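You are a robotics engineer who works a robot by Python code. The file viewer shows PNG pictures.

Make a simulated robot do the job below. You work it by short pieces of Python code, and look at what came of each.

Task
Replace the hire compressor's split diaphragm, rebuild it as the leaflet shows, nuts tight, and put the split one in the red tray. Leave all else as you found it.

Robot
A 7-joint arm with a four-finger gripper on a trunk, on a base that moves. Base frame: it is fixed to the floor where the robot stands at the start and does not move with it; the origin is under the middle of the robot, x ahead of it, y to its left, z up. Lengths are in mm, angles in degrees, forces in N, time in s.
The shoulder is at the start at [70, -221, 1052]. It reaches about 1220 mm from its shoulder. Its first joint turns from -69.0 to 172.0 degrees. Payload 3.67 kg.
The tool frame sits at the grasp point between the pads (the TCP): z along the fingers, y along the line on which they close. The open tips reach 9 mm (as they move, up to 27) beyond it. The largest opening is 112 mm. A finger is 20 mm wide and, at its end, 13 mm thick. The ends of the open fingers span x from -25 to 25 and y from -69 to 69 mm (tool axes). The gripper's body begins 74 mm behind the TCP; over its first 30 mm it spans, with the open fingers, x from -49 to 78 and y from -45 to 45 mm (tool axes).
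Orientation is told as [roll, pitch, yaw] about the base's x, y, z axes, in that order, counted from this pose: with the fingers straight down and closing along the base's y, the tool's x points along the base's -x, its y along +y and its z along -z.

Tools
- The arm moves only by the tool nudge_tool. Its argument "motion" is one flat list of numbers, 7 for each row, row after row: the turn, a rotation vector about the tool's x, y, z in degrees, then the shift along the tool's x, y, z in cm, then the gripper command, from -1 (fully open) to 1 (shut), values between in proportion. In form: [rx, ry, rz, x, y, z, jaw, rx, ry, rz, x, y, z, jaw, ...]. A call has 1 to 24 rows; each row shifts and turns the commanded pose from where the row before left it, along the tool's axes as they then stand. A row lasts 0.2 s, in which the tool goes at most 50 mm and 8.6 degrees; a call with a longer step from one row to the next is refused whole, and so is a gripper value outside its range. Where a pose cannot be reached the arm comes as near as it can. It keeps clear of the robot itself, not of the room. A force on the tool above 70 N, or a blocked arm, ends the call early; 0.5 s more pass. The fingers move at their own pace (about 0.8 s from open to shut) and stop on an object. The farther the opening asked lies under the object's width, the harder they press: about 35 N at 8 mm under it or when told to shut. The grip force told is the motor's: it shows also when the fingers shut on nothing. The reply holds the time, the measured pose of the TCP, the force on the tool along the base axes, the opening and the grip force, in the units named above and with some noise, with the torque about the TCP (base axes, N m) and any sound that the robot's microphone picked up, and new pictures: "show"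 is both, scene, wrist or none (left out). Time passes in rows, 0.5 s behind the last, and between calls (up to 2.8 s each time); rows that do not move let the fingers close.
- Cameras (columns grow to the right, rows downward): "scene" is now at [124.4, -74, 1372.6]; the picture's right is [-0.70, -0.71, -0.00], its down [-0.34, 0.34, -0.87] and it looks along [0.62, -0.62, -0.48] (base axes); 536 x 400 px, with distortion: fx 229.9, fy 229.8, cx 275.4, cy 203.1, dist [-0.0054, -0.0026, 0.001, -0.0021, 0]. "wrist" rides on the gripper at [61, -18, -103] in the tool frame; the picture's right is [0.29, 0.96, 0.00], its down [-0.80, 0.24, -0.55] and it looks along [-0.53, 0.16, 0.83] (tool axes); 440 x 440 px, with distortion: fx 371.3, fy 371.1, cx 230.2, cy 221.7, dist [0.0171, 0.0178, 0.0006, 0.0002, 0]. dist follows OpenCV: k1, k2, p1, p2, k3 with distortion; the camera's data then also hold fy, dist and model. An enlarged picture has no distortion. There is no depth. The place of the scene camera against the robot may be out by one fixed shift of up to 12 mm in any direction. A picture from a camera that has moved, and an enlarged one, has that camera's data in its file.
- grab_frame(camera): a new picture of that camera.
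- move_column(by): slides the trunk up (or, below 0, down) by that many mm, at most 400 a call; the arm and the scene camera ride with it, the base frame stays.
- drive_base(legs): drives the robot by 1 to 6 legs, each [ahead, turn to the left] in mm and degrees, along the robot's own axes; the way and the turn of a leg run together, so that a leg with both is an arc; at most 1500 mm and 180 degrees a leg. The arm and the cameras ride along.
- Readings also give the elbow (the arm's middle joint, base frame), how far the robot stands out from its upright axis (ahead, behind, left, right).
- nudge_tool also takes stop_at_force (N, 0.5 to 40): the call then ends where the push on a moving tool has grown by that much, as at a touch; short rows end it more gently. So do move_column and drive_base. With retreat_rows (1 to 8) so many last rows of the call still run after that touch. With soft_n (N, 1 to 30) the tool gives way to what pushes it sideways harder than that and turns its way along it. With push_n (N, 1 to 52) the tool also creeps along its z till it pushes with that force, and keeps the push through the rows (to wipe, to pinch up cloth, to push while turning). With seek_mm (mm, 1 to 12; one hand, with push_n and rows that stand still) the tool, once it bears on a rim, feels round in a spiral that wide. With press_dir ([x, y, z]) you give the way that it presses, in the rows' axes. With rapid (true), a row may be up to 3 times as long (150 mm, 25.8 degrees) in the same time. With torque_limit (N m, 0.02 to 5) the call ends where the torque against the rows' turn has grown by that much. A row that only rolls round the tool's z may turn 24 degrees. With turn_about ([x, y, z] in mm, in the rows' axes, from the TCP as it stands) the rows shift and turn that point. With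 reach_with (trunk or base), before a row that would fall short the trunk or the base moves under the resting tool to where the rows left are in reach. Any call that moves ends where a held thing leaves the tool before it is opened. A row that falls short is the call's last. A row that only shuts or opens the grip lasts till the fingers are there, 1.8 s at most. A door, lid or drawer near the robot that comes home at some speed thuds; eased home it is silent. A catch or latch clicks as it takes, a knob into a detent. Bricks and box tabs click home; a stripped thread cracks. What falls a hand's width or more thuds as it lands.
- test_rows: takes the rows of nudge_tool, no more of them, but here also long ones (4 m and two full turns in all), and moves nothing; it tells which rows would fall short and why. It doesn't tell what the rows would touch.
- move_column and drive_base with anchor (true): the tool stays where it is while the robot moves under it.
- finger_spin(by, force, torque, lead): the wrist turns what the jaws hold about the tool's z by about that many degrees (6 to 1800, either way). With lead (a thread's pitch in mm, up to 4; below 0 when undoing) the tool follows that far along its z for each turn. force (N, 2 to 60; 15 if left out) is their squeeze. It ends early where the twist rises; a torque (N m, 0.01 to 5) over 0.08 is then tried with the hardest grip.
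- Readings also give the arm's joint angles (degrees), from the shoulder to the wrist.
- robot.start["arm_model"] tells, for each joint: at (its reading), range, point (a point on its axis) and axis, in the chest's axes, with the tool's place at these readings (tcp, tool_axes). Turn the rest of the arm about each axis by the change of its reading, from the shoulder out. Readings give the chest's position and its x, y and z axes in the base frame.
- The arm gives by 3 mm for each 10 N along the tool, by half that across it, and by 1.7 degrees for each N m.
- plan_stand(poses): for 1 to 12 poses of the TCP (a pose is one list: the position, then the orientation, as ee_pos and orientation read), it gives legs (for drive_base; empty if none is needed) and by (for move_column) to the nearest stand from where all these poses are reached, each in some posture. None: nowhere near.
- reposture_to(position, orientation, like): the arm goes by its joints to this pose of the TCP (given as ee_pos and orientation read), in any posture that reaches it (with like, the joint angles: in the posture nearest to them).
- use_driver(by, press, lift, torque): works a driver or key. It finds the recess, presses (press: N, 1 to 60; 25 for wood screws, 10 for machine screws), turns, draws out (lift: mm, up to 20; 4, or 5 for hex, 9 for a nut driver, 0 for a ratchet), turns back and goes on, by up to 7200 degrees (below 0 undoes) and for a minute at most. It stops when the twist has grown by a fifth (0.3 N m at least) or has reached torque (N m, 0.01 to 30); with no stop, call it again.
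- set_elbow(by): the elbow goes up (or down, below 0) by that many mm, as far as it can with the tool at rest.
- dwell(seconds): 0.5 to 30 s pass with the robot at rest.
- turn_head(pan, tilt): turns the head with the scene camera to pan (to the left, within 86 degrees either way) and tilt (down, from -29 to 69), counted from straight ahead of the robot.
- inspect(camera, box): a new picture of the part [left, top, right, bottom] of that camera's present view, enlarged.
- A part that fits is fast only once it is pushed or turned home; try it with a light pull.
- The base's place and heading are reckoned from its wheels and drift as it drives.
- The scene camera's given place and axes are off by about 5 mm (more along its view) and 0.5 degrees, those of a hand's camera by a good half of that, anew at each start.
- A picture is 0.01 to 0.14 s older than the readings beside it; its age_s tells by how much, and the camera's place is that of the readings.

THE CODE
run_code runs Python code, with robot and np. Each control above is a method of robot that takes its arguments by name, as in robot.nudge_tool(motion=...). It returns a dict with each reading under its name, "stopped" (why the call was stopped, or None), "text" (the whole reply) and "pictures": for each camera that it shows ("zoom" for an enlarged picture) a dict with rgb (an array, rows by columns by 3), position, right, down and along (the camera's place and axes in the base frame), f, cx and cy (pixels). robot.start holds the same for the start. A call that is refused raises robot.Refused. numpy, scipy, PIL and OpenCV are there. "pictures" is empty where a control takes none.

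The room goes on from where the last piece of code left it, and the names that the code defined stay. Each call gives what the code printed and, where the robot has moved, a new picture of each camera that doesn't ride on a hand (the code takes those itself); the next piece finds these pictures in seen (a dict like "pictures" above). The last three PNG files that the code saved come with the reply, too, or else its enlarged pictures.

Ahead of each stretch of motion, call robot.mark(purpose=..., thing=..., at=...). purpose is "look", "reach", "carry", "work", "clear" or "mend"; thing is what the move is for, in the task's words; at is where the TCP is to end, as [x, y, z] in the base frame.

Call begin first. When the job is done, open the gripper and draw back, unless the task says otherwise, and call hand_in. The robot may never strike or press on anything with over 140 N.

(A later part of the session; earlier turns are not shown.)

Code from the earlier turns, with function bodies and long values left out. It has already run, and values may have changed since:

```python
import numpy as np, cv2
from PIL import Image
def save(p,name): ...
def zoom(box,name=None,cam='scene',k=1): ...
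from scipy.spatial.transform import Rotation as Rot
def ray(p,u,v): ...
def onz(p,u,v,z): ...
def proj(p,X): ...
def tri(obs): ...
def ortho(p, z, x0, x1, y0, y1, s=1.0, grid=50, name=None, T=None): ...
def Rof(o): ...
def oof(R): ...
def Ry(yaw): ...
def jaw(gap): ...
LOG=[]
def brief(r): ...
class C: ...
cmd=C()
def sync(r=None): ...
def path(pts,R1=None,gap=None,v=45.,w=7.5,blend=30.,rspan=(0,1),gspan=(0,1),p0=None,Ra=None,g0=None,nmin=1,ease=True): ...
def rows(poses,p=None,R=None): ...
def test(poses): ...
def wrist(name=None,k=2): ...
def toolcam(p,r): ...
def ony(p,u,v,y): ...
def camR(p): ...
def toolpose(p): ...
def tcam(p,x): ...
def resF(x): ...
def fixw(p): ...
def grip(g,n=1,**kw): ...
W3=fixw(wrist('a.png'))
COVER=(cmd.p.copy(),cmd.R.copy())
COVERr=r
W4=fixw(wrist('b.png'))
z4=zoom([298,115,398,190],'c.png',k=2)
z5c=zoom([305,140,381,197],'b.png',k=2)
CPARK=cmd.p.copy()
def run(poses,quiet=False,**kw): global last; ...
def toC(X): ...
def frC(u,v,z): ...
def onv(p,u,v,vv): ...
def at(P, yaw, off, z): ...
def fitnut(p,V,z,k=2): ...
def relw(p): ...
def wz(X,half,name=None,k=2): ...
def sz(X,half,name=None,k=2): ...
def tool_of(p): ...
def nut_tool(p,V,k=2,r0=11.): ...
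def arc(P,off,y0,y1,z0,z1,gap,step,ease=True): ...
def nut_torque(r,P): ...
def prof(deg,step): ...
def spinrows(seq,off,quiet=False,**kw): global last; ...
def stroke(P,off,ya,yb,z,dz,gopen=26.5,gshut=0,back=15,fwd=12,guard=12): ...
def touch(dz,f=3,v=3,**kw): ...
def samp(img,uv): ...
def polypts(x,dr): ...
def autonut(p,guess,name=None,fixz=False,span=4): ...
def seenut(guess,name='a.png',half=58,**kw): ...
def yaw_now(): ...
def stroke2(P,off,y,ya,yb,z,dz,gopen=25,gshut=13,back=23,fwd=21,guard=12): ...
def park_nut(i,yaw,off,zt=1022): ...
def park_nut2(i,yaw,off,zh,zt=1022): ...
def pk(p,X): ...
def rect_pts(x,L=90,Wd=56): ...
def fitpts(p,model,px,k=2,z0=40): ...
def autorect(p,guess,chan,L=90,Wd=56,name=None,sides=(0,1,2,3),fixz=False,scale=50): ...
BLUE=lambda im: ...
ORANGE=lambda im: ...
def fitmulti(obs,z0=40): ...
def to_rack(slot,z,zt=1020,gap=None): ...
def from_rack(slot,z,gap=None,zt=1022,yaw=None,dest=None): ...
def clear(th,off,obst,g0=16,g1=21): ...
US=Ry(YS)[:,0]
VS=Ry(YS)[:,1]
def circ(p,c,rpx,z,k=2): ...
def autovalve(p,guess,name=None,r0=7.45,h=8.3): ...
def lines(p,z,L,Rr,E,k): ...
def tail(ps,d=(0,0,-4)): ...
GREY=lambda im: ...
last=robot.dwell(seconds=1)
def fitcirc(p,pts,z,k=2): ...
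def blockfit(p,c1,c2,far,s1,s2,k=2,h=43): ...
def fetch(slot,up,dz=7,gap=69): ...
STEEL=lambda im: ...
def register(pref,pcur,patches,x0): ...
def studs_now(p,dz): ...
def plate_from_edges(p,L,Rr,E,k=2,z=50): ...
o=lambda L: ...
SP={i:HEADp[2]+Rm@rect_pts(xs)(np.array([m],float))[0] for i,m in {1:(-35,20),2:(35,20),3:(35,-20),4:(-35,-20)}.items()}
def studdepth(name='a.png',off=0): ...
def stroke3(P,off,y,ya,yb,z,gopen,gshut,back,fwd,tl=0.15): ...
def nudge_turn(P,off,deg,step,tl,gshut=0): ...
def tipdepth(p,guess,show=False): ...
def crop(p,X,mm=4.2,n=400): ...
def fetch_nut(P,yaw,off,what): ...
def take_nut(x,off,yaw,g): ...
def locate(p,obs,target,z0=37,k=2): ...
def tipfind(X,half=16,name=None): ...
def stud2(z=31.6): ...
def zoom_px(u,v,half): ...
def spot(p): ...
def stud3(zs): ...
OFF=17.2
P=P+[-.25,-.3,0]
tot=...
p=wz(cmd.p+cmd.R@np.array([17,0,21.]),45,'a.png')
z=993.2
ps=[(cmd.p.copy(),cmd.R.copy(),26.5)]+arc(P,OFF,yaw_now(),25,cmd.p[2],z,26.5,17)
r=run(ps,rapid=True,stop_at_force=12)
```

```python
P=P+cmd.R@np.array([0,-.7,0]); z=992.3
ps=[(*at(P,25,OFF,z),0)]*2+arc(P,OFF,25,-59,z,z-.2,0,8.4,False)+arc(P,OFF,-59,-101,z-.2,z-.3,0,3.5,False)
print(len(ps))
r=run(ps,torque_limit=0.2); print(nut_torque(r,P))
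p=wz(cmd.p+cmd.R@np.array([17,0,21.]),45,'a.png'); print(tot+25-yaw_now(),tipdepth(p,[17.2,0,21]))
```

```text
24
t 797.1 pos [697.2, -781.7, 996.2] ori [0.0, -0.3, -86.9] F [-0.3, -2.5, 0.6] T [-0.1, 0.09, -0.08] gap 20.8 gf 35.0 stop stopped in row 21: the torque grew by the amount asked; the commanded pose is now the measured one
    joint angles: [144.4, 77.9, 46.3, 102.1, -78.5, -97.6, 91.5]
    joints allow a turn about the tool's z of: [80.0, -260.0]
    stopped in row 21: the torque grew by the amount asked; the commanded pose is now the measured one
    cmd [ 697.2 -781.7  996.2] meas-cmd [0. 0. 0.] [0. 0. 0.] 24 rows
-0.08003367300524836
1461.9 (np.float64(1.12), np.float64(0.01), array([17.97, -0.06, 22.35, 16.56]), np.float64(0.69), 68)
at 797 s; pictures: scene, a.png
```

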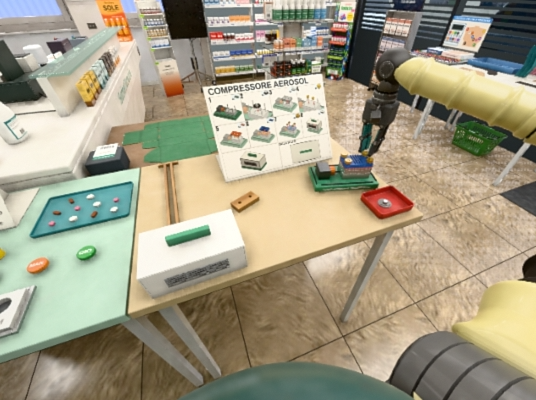

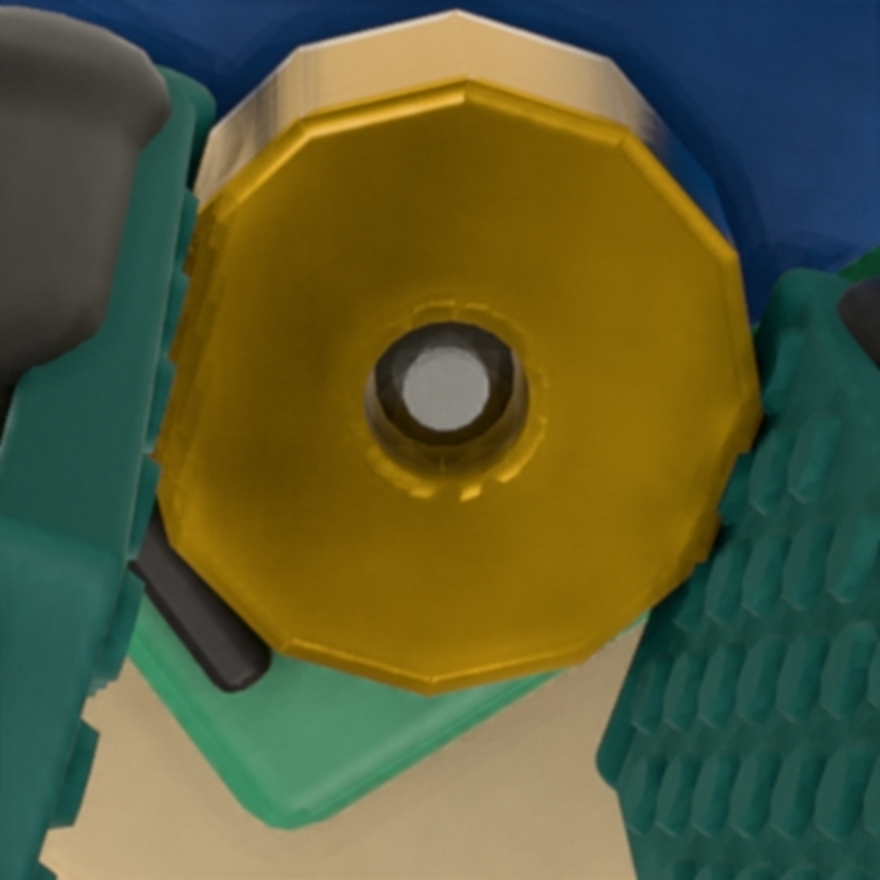

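```python
Pn=cmd.p+cmd.R[:,0]*17.9; R0_=cmd.R.copy(); p0_=cmd.p.copy()
def turned_about(deg):
    Q=Rot.from_euler('z',-deg,degrees=True).as_matrix(); return (Pn+Q@(p0_-Pn),Q@R0_,0)
ps=[turned_about(1.5),turned_about(3.0),turned_about(3.0),turned_about(3.0)]
r=run(ps,torque_limit=0.5); print(nut_torque(r,Pn))
p=wz(cmd.p+cmd.R@np.array([17,0,21.]),45,'a.png'); print(tipdepth(p,[17.9,0,22.3]))
```

```text
t 798.3 pos [696.7, -781.4, 996.3] ori [-0.1, -0.3, -89.6] F [-0.6, -2.6, 0.2] T [-0.02, 0.01, 0.08] gap 20.8 gf 34.6 stop None
    mean force: [-0.38, -1.84, -0.06]
    joint angles: [144.6, 78.0, 46.2, 102.1, -78.6, -97.7, 94.0]
    joints allow a turn about the tool's z of: [80.0, -260.0]
    cmd [ 696.26 -781.73  996.2 ] meas-cmd [0.44 0.33 0.1 ] [-0.   0.1  0.3] 4 rows
0.07314062025294576
(np.float64(1.11), np.float64(0.01), array([17.94, -0.05, 22.42, 16.21]), np.float64(0.7), 66)
at 798 s; pictures: scene, a.png
```

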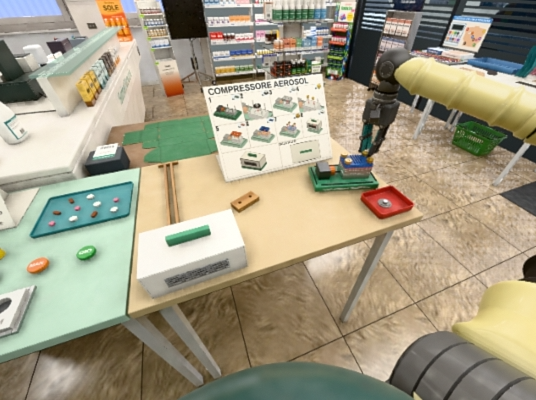

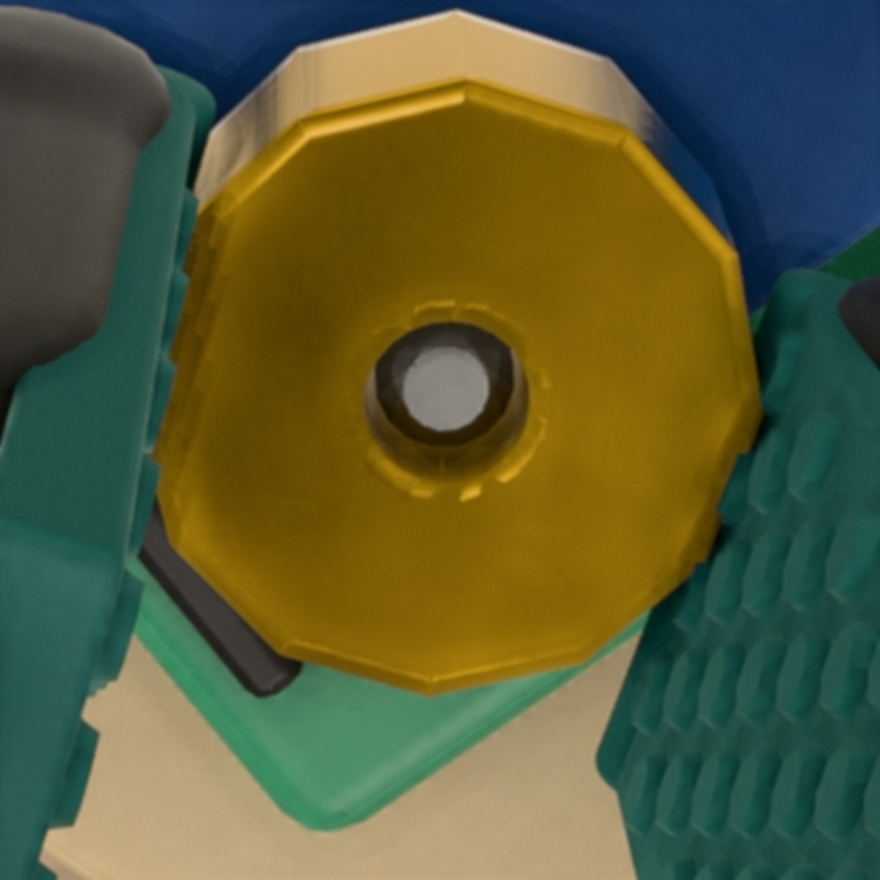

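```python
a_=3.0
for k in range(3):
    ps=[turned_about(a_+2),turned_about(a_+4),turned_about(a_+4),turned_about(a_+4)]; a_+=4
    r=run(ps,quiet=True,torque_limit=0.5); T_=nut_torque(r,Pn)
    p=wz(cmd.p+cmd.R@np.array([17,0,21.]),45,'a.png'); td=tipdepth(p,[17.9,0,22.3])
    print(a_,r['orientation'][2],r.get('mean force'),r['wrist_torque'],round(T_,3),r['finger_gap'],td[0],td[2],[l for l in r['text'].split('\n') if 'sound' in l or 'heard' in l])
    if r['stopped'] or T_>0.18: break
```

```text
7.0 -93.5 [-1.55, -1.53, -0.25] [-0.03, 0.03, 0.18] 0.154 20.8 1.11 [17.88 -0.04 22.48 16.05] []
11.0 -97.4 [-1.22, -1.45, -0.33] [-0.06, -0.09, 0.21] 0.192 20.8 1.1 [17.74 -0.08 22.39 14.07] []
at 800 s; pictures: scene, a.png
```

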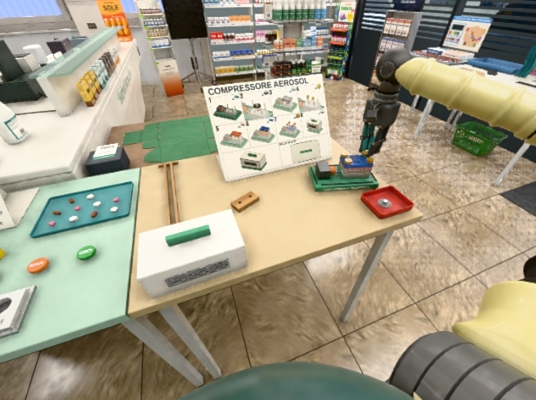

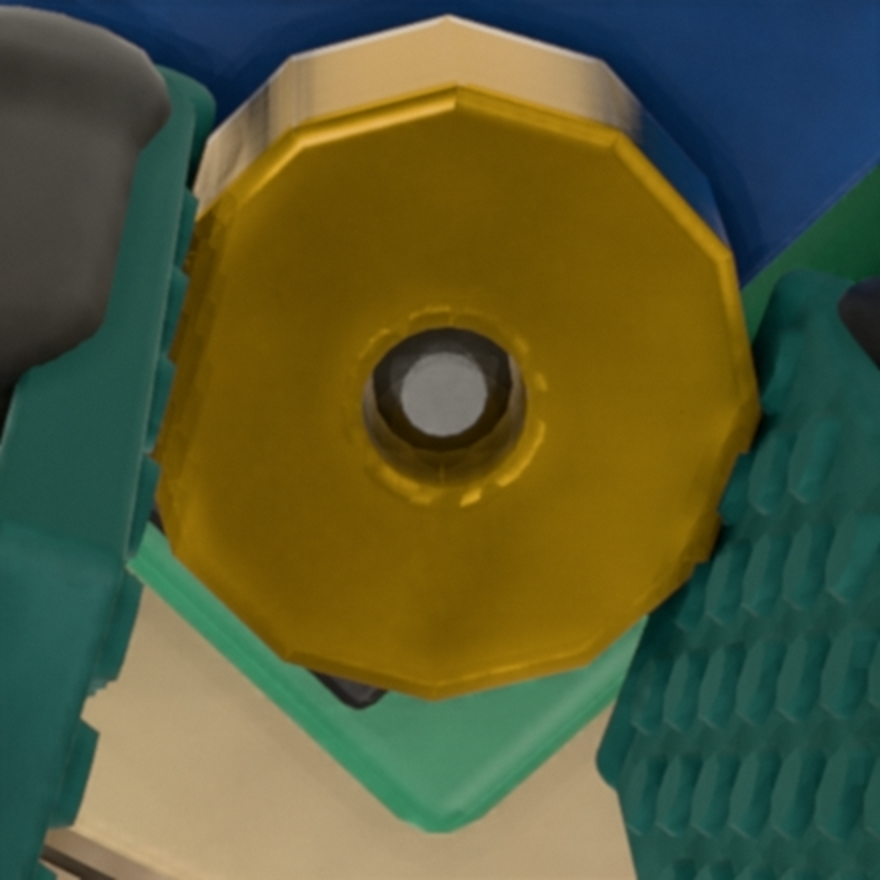

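```python
N3c=cmd.p+cmd.R@np.array([17.8,-.05,22.4]); print(N3c)
u_=np.r_[US[:2],0]; v_=np.r_[VS[:2],0]
NC={3:N3c,2:N3c+39.72*v_,4:N3c-69.51*u_,1:N3c+39.72*v_-69.51*u_}; print(NC,SP)
assert np.linalg.norm((NC[1]-NC[3])[:2]-(np.array(SP[1])-np.array(SP[3]))[:2])<1.5
def hop(i,yaw,off,what,z=27.5):
    robot.mark(purpose='clear',thing='the tightened nut',at=list(cmd.p+[0,0,12]))
    grip(26.5,quiet=True)
    q,R=at(NC[i],yaw,off,NC[i][2]+30)
    robot.mark(purpose='reach',thing=what,at=[q[0],q[1],NC[i][2]+21])
    ps=path([cmd.p+[0,0,8]],v=8,ease=False)
    top=NC[i][2]+37
    ps+=path([[cmd.p[0],cmd.p[1],top],[q[0],q[1],top],q],R,gap=29,blend=[6,6],rspan=(.1,.9),p0=ps[-1][0],w=8.5,v=20)
    r=run(ps,stop_at_force=None) if False else run(ps)
    return seenut([off,0,30],half=50)
x=hop(2,-76,-17.4,'nut on the front-right stud'); w=wrist('b.png')
```

```text
[ 696.15 -764.03  973.71]
{3: array([ 696.15, -764.03,  973.71]), 2: array([ 663.42, -741.54,  973.71]), 4: array([ 735.52, -706.75,  973.71]), 1: array([ 702.79, -684.25,  973.71])} {1: array([ 706.15, -683.89,  972.46]), 2: array([ 666.01, -741.24,  972.46]), 3: array([ 698.78, -764.18,  972.46]), 4: array([ 738.92, -706.83,  972.46])}
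t 803.2 pos [660.2, -724.4, 1004.4] ori [0.0, -0.3, -75.8] F [0.3, 0.0, -0.6] T [-0.02, 0.01, 0.03] gap 28.9 gf 0.1 stop None
    joint angles: [148.8, 82.0, 46.6, 111.6, -78.1, -101.4, 87.2]
    joints allow a turn about the tool's z of: [80.0, -260.0]
    cmd [ 659.21 -724.65 1003.71] meas-cmd [0.99 0.25 0.69] [-0.29 -0.07  0.2 ] 7 rows
nut in hand [-16.56  -0.37  30.84  15.4 ] 0.7
at 803 s; pictures: scene, a.png, b.png
```

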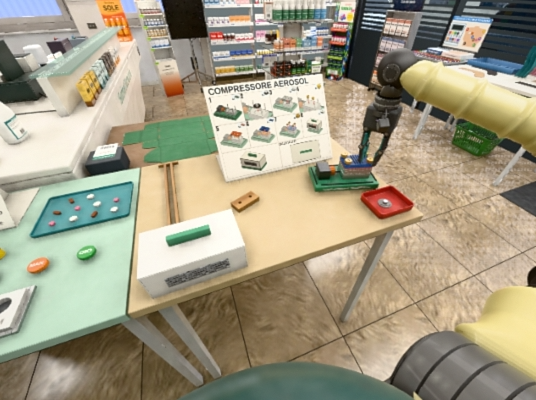

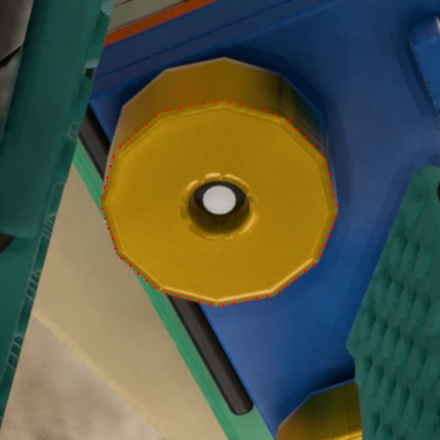

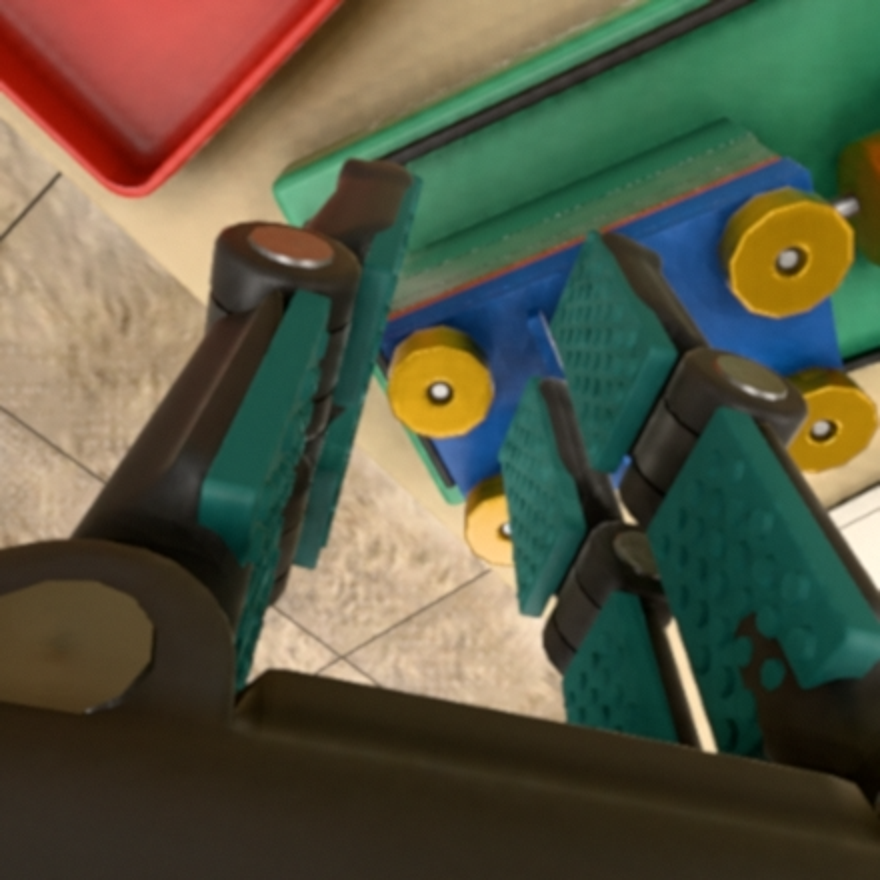

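```python
def snug(x,off,what,first=6):
    q=cmd.p+cmd.R@np.array([(x[0]-off)*.6,x[1]*.8,x[2]-21.2])
    r=run(path([q],gap=26,v=4),quiet=True)
    x=seenut([off,0,21],name=None,half=42); assert abs(x[0]-off)<2.2 and abs(x[1])<2.0 and 19<x[2]<23.5
    q=cmd.p+cmd.R@np.array([0,x[1]*.7,0]); Pn=q+cmd.R[:,0]*x[0]; R0=cmd.R.copy()
    robot.mark(purpose='work',thing=what,at=list(q))
    def tn(deg):
        Q=Rot.from_euler('z',-deg,degrees=True).as_matrix(); return (Pn+Q@(q-Pn),Q@R0,0)
    a=first; ps=[tn(0)]+[tn(d) for d in np.arange(2,first+.1,2)]+[tn(a)]*2
    for k in range(5):
        r=run(ps,quiet=True,torque_limit=0.5); T_=nut_torque(r,Pn)
        p=wz(cmd.p+cmd.R@np.array([off,0,21.]),42,'a.png'); xx,f=autonut(p,[x[0],0,x[2]],span=1.6)
        print(a,r['orientation'][2],r.get('mean force'),r['wrist_torque'],round(T_,3),r['finger_gap'],xx,f,[l for l in r['text'].split('\n') if 'sound' in l or 'heard' in l])
        if r['stopped'] or T_>0.18: break
        ps=[tn(a+2),tn(a+4),tn(a+4),tn(a+4)]; a+=4
    return r
r=snug(x,-17.4,'nut on the front-right stud')
```

```text
nut in hand [-17.     0.13  20.92  15.32] 0.68
6 -81.7 [0.73, -2.07, 0.34] [-0.04, -0.08, 0.08] 0.073 21.3 [-16.48   0.    20.62  13.05] 0.49 []
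10 -85.5 [2.21, -2.4, 0.1] [-0.01, -0.1, 0.27] 0.235 21.5 [-16.57  -0.01  20.53  12.65] 0.49 []
at 808 s; pictures: scene, a.png
```

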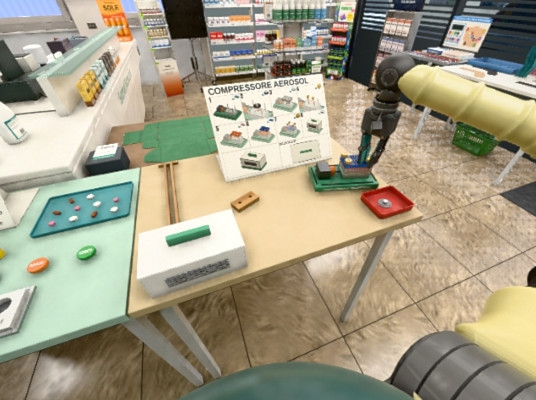

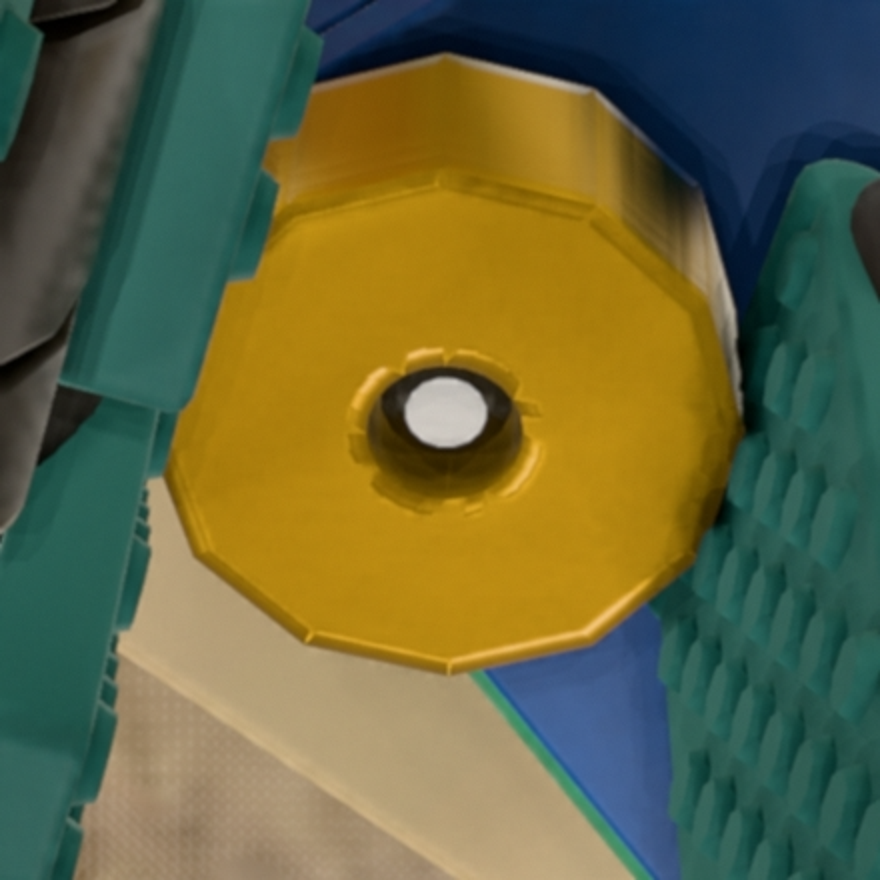

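```python
x=hop(1,-72.5,-17.4,'nut on the front-left stud')
assert abs(x[0]+17.4)<2.5 and abs(x[1])<2.5 and 28<x[2]<33
print('flats',x[3])
```

```text
t 810.5 pos [697.5, -667.4, 1003.7] ori [0.2, 0.2, -72.1] F [-0.5, -0.6, 0.2] T [-0.01, 0.03, 0.02] gap 28.8 gf 0.0 stop None
    joint angles: [144.9, 75.7, 47.8, 113.5, -74.3, -95.8, 89.8]
    joints allow a turn about the tool's z of: [80.0, -260.0]
    cmd [ 697.56 -667.66 1003.71] meas-cmd [-0.06  0.26 -0.01] [ 0.25 -0.13  0.4 ] 7 rows
nut in hand [-17.46   1.46  30.58  15.92] 0.78
flats 15.919829469693397
at 811 s; pictures: scene, a.png
```

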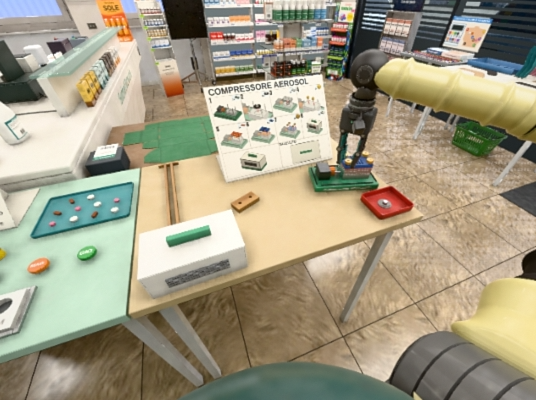

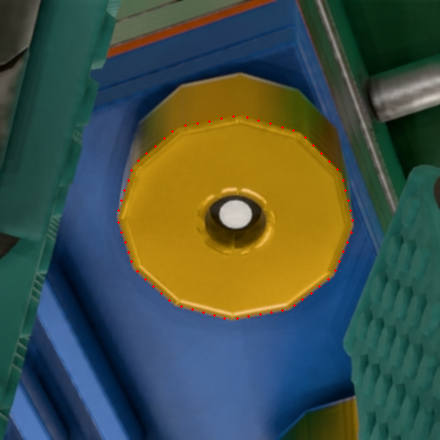

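```python
r=snug(x,-17.4,'nut on the front-left stud',first=8)
assert not r['stopped'] and r['wrist_torque'][2]>0.12
x=hop(4,-65.5,17.4,'nut on the back-left stud')
```

```text
nut in hand [-17.5    0.47  21.5   15.97] 0.77
8 -80.2 [-1.74, 0.24, 1.41] [-0.09, -0.01, 0.16] 0.189 21.2 [-18.    -0.09  21.09  14.66] 0.61 []
t 816.3 pos [743.2, -721.2, 1003.4] ori [-0.1, -0.1, -65.3] F [-0.2, 0.7, 0.1] T [0.0, -0.01, -0.01] gap 28.8 gf 0.0 stop None
    joint angles: [141.5, 71.0, 47.2, 103.4, -74.0, -93.5, 75.8]
    joints allow a turn about the tool's z of: [200.0, -250.0]
    cmd [ 742.74 -722.58 1003.71] meas-cmd [ 0.46  1.38 -0.31] [-0.13  0.05  0.2 ] 7 rows
nut in hand [15.51  1.19 30.04 15.34] 0.86
at 816 s; pictures: scene, a.png
```

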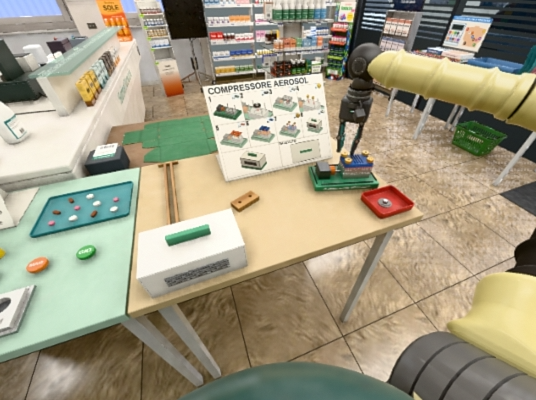

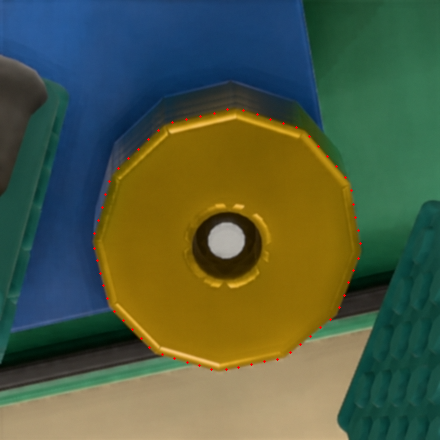

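```python
r=snug(x,17.4,'nut on the back-left stud',first=8)
```

```text
nut in hand [17.38  0.2  21.41 15.32] 0.81
8 -73.3 [-0.75, 2.95, -0.35] [0.07, -0.06, 0.19] 0.192 21.6 [17.57 -0.11 20.86 11.81] 0.65 []
at 821 s; pictures: scene, a.png
```

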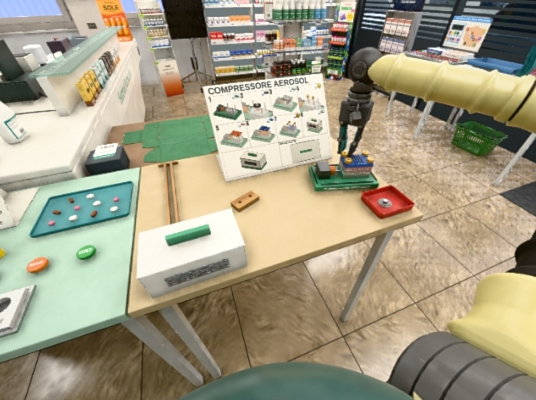

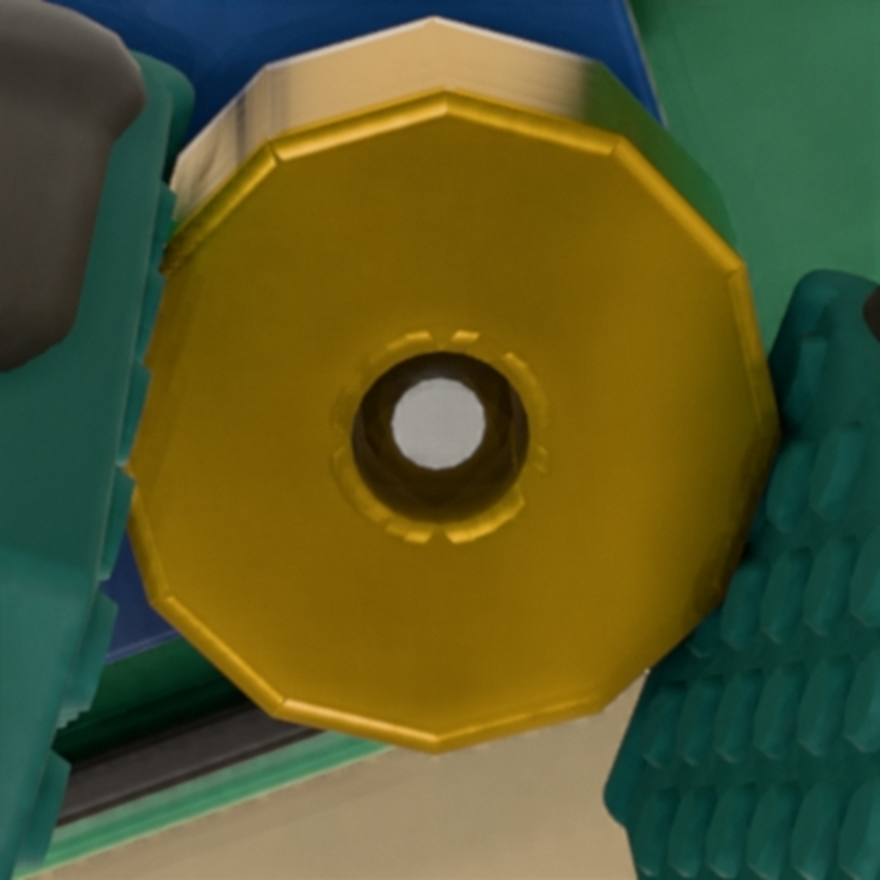

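```python
for l in LOG:
    if l['t']<27: print(l['t'],l['ee_pos'],l['orientation'],l['contact_force'],l['wrist_torque'],l['finger_gap'])
S=seen['scene']
for nm,uv in (('leaflet bl',(224,181)),('leaflet br',(331,163)),('holder',(245,201))):
    print(nm,onz(S,*uv,880))
print(COVER,COVERr,CPARK)
zc_=zoom([125,195,265,310],'a.png',k=2)
Image.fromarray(W3['rgb']).resize((880,880),Image.BICUBIC).save('b.png')
Image.fromarray(z4['rgb']).resize((z4['rgb'].shape[1]*2,z4['rgb'].shape[0]*2),Image.BICUBIC).save('c.png')
```

```text
2.4 [504.2, -730.7, 1094.8] [0.0, 0.0, -16.4] [-0.6, -0.6, -1.3] [0.0, -0.02, 0.03] 112.0
3.6 [503.9, -730.9, 1094.6] [0.0, 0.0, -16.4] [-0.1, 0.6, 0.0] [0.0, -0.02, -0.01] 112.0
7.0 [727.2, -697.1, 1069.7] [-0.1, 0.1, 55.6] [0.1, 0.2, 0.2] [-0.01, -0.01, -0.03] 44.4
7.5 [727.2, -697.5, 1069.4] [-0.1, 0.1, 55.6] [0.0, 0.1, -0.9] [0.01, -0.01, 0.01] 44.4
8.4 [725.8, -694.4, 1016.8] [-0.1, 0.0, 55.5] [0.2, -0.3, -0.8] [-0.06, 0.0, -0.04] 26.1
9.2 [725.3, -696.0, 1016.1] [0.0, 0.0, 55.5] [-0.3, -0.3, 2.3] [-0.45, 0.4, 0.02] 14.2
10.8 [726.2, -696.5, 1030.9] [-0.1, 0.0, 55.5] [-0.6, -0.8, -3.0] [-0.03, -0.04, -0.01] 14.2
19.5 [743.7, -175.4, 1006.3] [0.1, -0.2, 71.6] [0.1, -0.1, -2.1] [0.03, 0.02, -0.02] 14.2
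20.8 [743.5, -176.5, 993.1] [0.1, -0.3, 71.6] [-0.8, -0.6, -3.1] [-0.01, -0.02, 0.03] 14.2
22.1 [742.2, -175.0, 991.6] [0.0, -0.1, 71.6] [-0.2, -0.1, -2.1] [-0.04, 0.0, -0.03] 14.2
22.6 [743.6, -173.5, 990.5] [0.0, -0.1, 71.6] [-0.5, 0.5, -0.5] [0.02, -0.04, -0.03] 29.6
leaflet bl [ 978.74 -389.84  880.  ]
leaflet br [ 816.35 -757.33  880.  ]
holder [ 847.56 -385.48  880.  ]
(array([ 724.3, -696. , 1017. ]), array([[-0.57, -0.82,  0.  ],
       [-0.82,  0.57,  0.  ],
       [ 0.  ,  0.  , -1.  ]])) {'stopped': None, 'text': "t: 9.2\nee_pos: [725.3, -696.0, 1016.1]\norientation: [0.0, 0.0, 55.5]\ncontact_force: [-0.3, -0.3, 2.3]\nmean force: [0.06, -0.02, 0.22]\nwrist_torque: [-0.45, 0.4, 0.02]\nfinger_gap: 14.2\ngripper_force: 34.9\njoint angles: [156.5, 4.0, -29.8, 107.3, 10.6, -50.8, -107.6]\nelbow: [480.8, -388.0, 1514.6]\njoints allow a turn about the tool's z of: [110.0, -120.0]\ntrunk travel left (down, up): [-500.0, 340.0]\nrobot x, y, heading: [266.9, -36.6, -16.4]\nstands out: [699.0, 280.0, 300.0, 590.0]\nchest position: [264.5, -38.7, 1052.4]\nchest axes: [[0.9596, -0.2814, -0.0001], [0.2814, 0.9596, 0.0004], [0.0, -0.0004, 1.0]]\nhead pan, tilt: [-24.0, 42.0]", 't': 9.2, 'ee_pos': [725.3, -696.0, 1016.1], 'orientation': [0.0, 0.0, 55.5], 'contact_force': [-0.3, -0.3, 2.3], 'mean force': [0.06, -0.02, 0.22], 'wrist_torque': [-0.45, 0.4, 0.02], 'finger_gap': 14.2, 'gripper_force': 34.9, 'joint angles': [156.5, 4.0, -29.8, 107.3, 10.6, -50.8, -107.6], 'elbow': [480.8, -388.0, 1514.6], "joints allow a turn about the tool's z of": [110.0, -120.0], 'trunk travel left (down, up)': [-500.0, 340.0], 'robot x, y, heading': [266.9, -36.6, -16.4], 'stands out': [699.0, 280.0, 300.0, 590.0], 'chest position': [264.5, -38.7, 1052.4], 'chest axes': [[0.9596, -0.2814, -0.0001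], [0.2814, 0.9596, 0.0004], [0.0, -0.0004, 1.0]], 'head pan, tilt': [-24.0, 42.0], 'pictures': {}} [ 743.  -175.   991.2]
at 821 s; pictures: a.png, b.png, c.png
```

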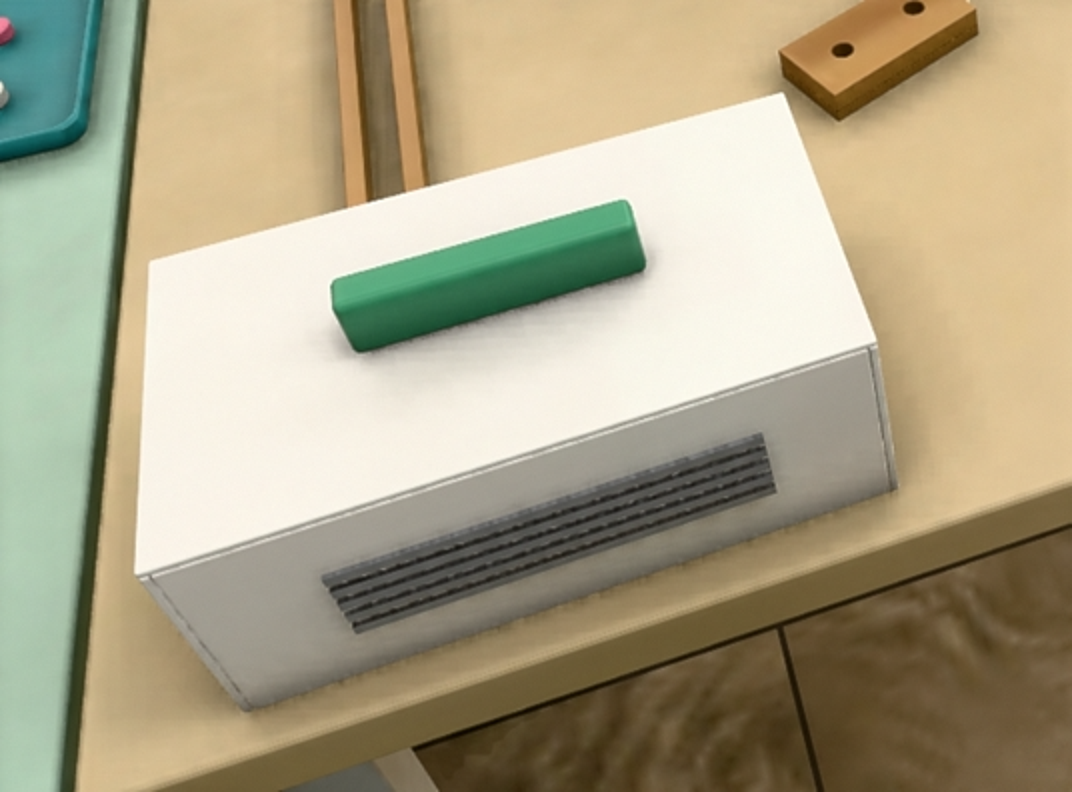

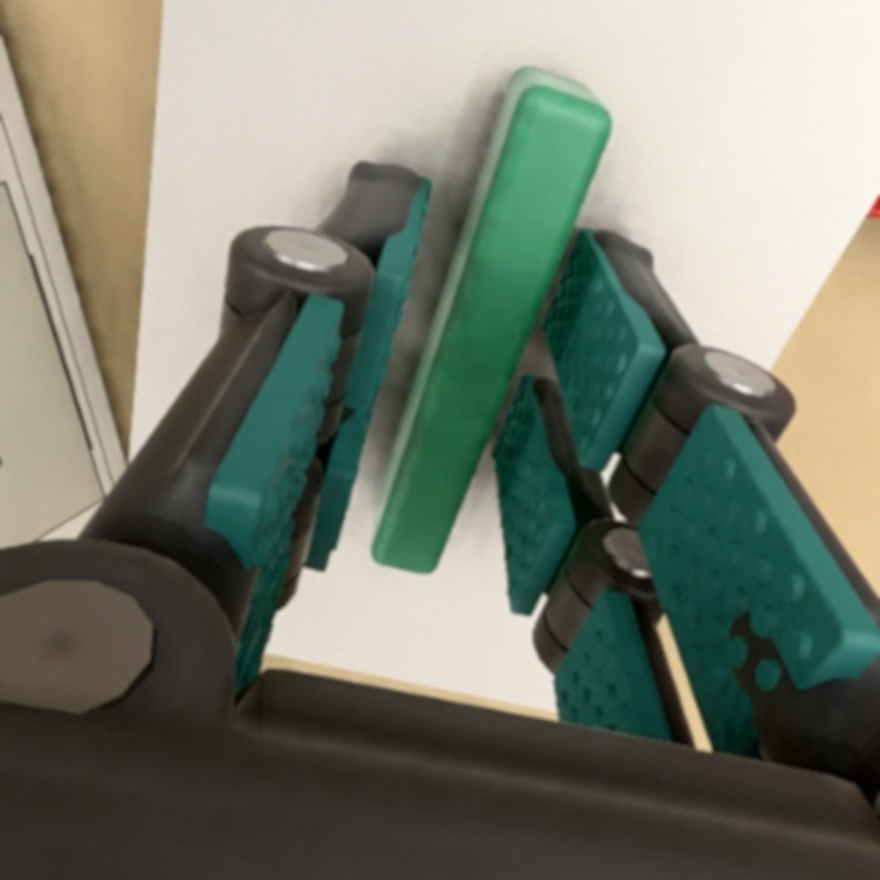

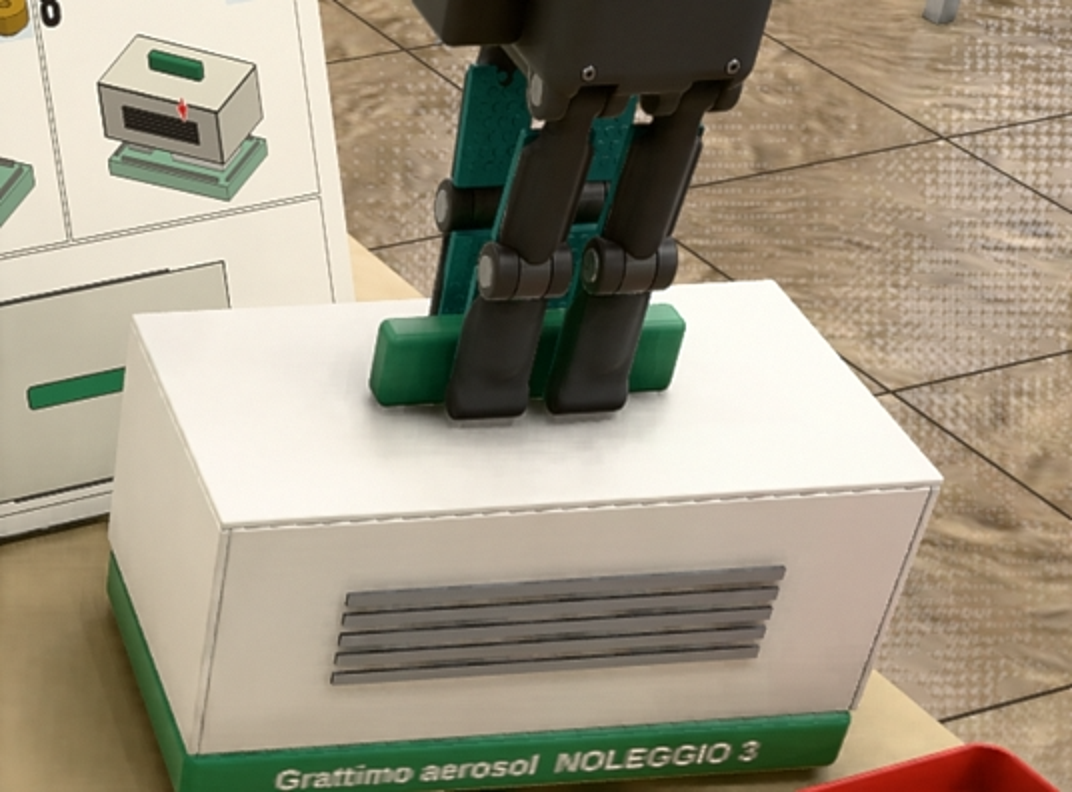

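```python
robot.mark(purpose='clear',thing='the tightened nut',at=list(cmd.p+[0,0,30]))
grip(26.5,quiet=True)
q=np.array([743.0,-174.8,1026.]); R=Ry(71.5)
robot.mark(purpose='reach',thing='cover',at=[743,-175,991])
ps=path([cmd.p+[0,0,8]],v=8,ease=False)
ps+=path([[cmd.p[0],cmd.p[1],1058],[q[0],q[1],1062],q],R,gap=32,blend=[35,32],rspan=(.08,.92),p0=ps[-1][0],w=8.5)
ps=tail(ps); print(len(ps)); test(ps[:24])
r=run(ps); Wc=wrist('a.png'); zc2=zoom([298,130,398,205],'b.png',k=2)
```

```text
27
every row is in reach
t 827.0 pos [741.1, -176.4, 1026.2] ori [0.2, -0.1, 71.4] F [1.0, -0.4, 0.3] T [-0.05, 0.02, 0.02] gap 31.5 gf 0.1 stop None
    joint angles: [127.5, 32.2, 76.3, 125.8, -59.6, -78.5, -1.1]
    joints allow a turn about the tool's z of: [220.0, -180.0]
t 827.8 pos [742.5, -173.1, 1022.8] ori [0.2, 0.0, 71.4] F [0.2, 0.4, 0.0] T [0.04, 0.01, -0.01] gap 31.5 gf 0.1 stop None
    joint angles: [127.3, 31.9, 76.1, 125.8, -59.9, -78.2, -1.0]
    joints allow a turn about the tool's z of: [220.0, -180.0]
    cmd [ 743.  -174.8 1022. ] meas-cmd [-0.5  1.7  0.8] [ 0.06  0.19 -0.1 ] 27 rows
at 828 s; pictures: scene, a.png, b.png
```

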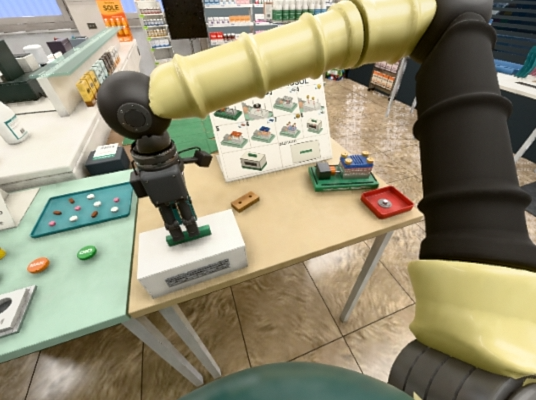

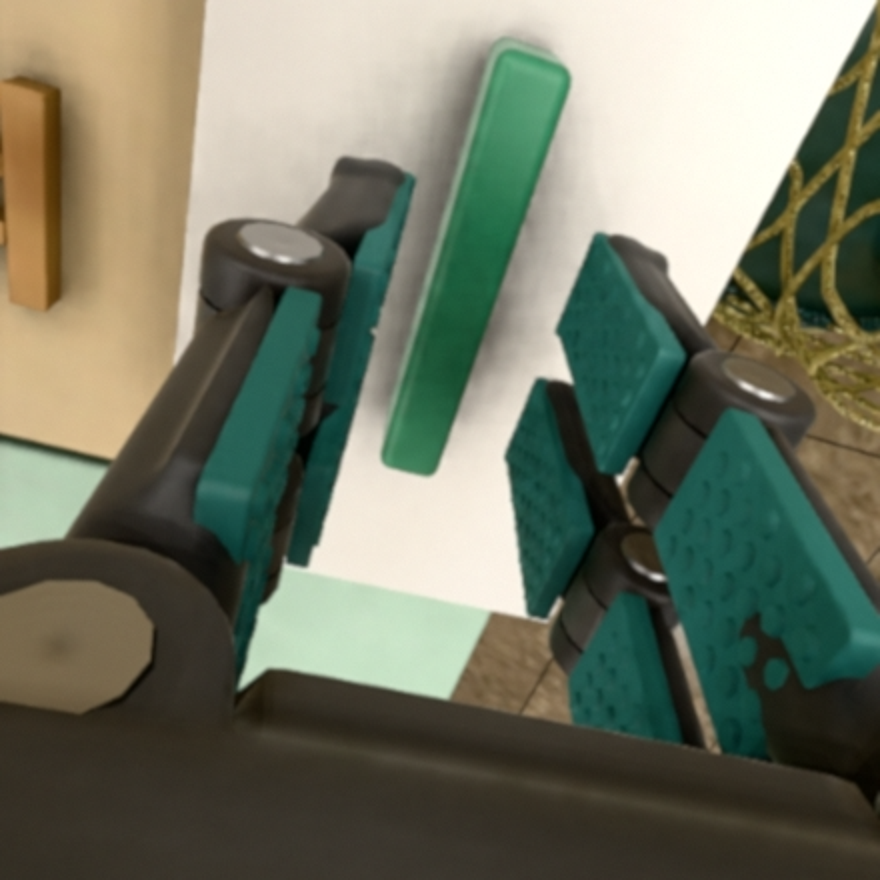

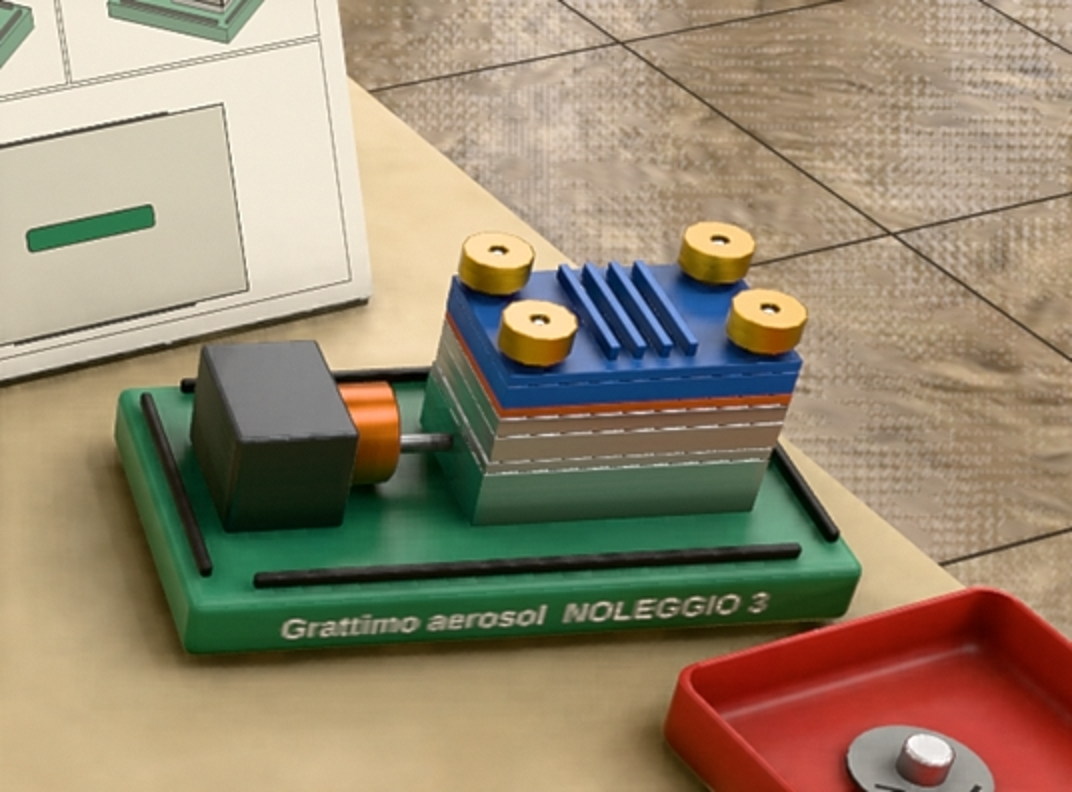

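```python
def q_(p,pts,z): 
    T=tool_of(p); X=np.array([onz(T,u/2,v/2,z) for u,v in pts]); return X
for z in (37,39,41):
    X=q_(Wc,[(505,45),(572,64),(435,477),(382,466)],z); print(z,X[:,:2].round(1).tolist(),X.mean(0))
for z in (6,8):
    X=q_(W3,[(528,80),(614,107),(433,576),(371,563)],z); print(z,X[:,:2].round(1).tolist(),X.mean(0))
Image.fromarray(W4['rgb']).resize((880,880),Image.BICUBIC).save('a.png')
im=Image.fromarray(z5c['rgb']); im.resize((im.width*2,im.height*2),Image.BICUBIC).save('b.png')
```

```text
37 [[46.1, -7.3], [46.6, 4.2], [-41.4, 5.4], [-42.0, -7.0]] [ 2.31 -1.17 37.  ]
39 [[45.9, -7.1], [46.5, 4.5], [-42.9, 5.7], [-43.4, -6.8]] [ 1.51 -0.93 39.  ]
41 [[45.7, -7.0], [46.3, 4.8], [-44.3, 6.1], [-44.9, -6.7]] [ 0.71 -0.7  41.  ]
6 [[45.6, -5.4], [45.9, 6.5], [-42.4, 6.4], [-42.6, -6.0]] [1.61 0.39 6.  ]
8 [[45.4, -5.2], [45.7, 7.0], [-44.3, 6.8], [-44.5, -5.7]] [0.57 0.72 8.  ]
at 828 s; pictures: a.png, b.png
```

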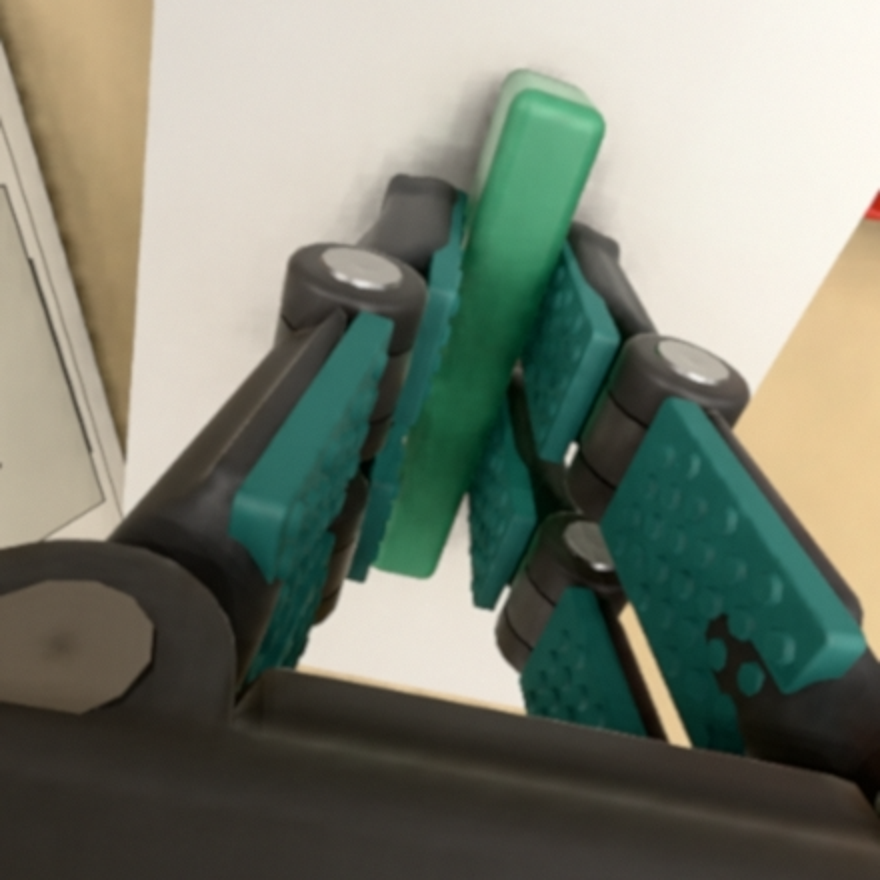

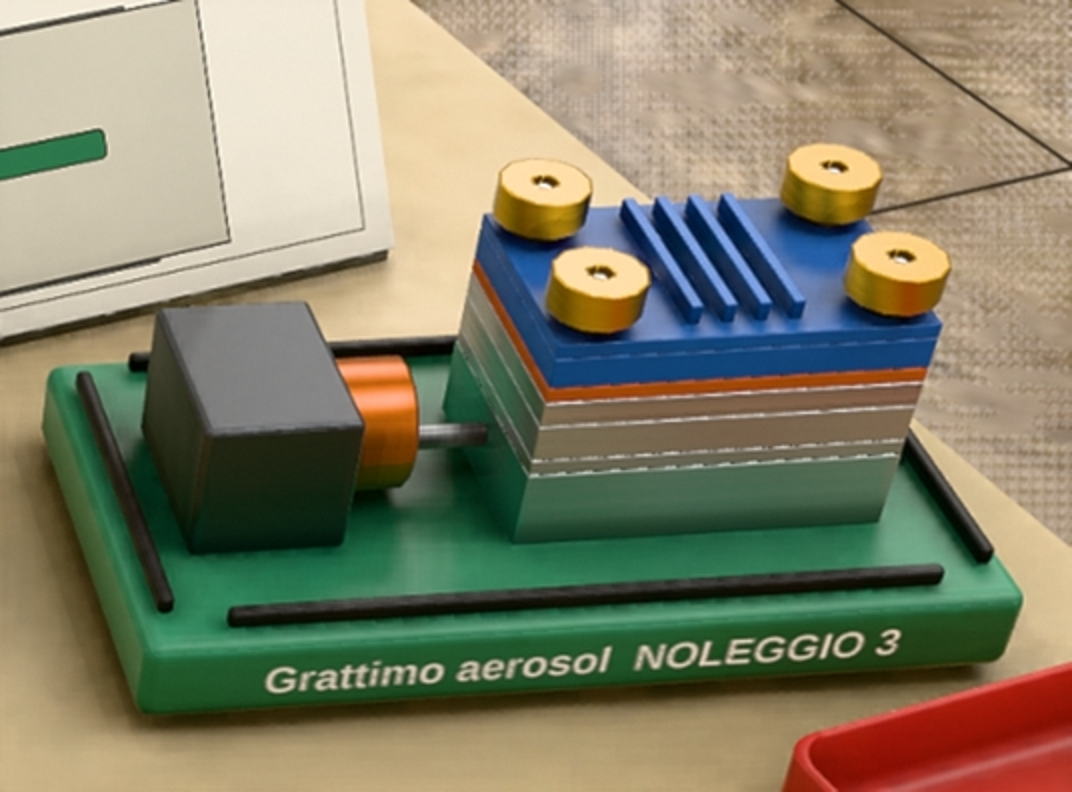

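```python
q=cmd.p+cmd.R@np.array([.6,-.6,31.2])
r=run(path([q],gap=24,v=11)+[(q,cmd.R,0)]*3,stop_at_force=None) if False else run(path([q],gap=24,v=11)+[(q,cmd.R,0)]*3)
Wc2=wrist('a.png')
a=np.abs(Wc2['rgb'].astype(float)*(W4['rgb'].mean()/Wc2['rgb'].mean())-W4['rgb']); 
Image.fromarray(((Wc2['rgb'].astype(float)+W4['rgb'])/2).astype(np.uint8)).resize((880,880),Image.BICUBIC).save('b.png')
```

```text
t 830.0 pos [743.4, -175.4, 991.2] ori [0.0, 0.1, 71.6] F [0.3, 0.4, 0.6] T [0.11, -0.07, 0.04] gap 13.9 gf 34.9 stop None
    mean force: [0.08, 0.09, 0.42]
    joint angles: [125.7, 31.5, 74.1, 127.3, -63.2, -76.0, 0.3]
    joints allow a turn about the tool's z of: [230.0, -180.0]
    cmd [ 743.38 -175.56  990.8 ] meas-cmd [0.02 0.16 0.4 ] [-0.09  0.03  0.1 ] 8 rows
at 830 s; pictures: scene, a.png, b.png
```

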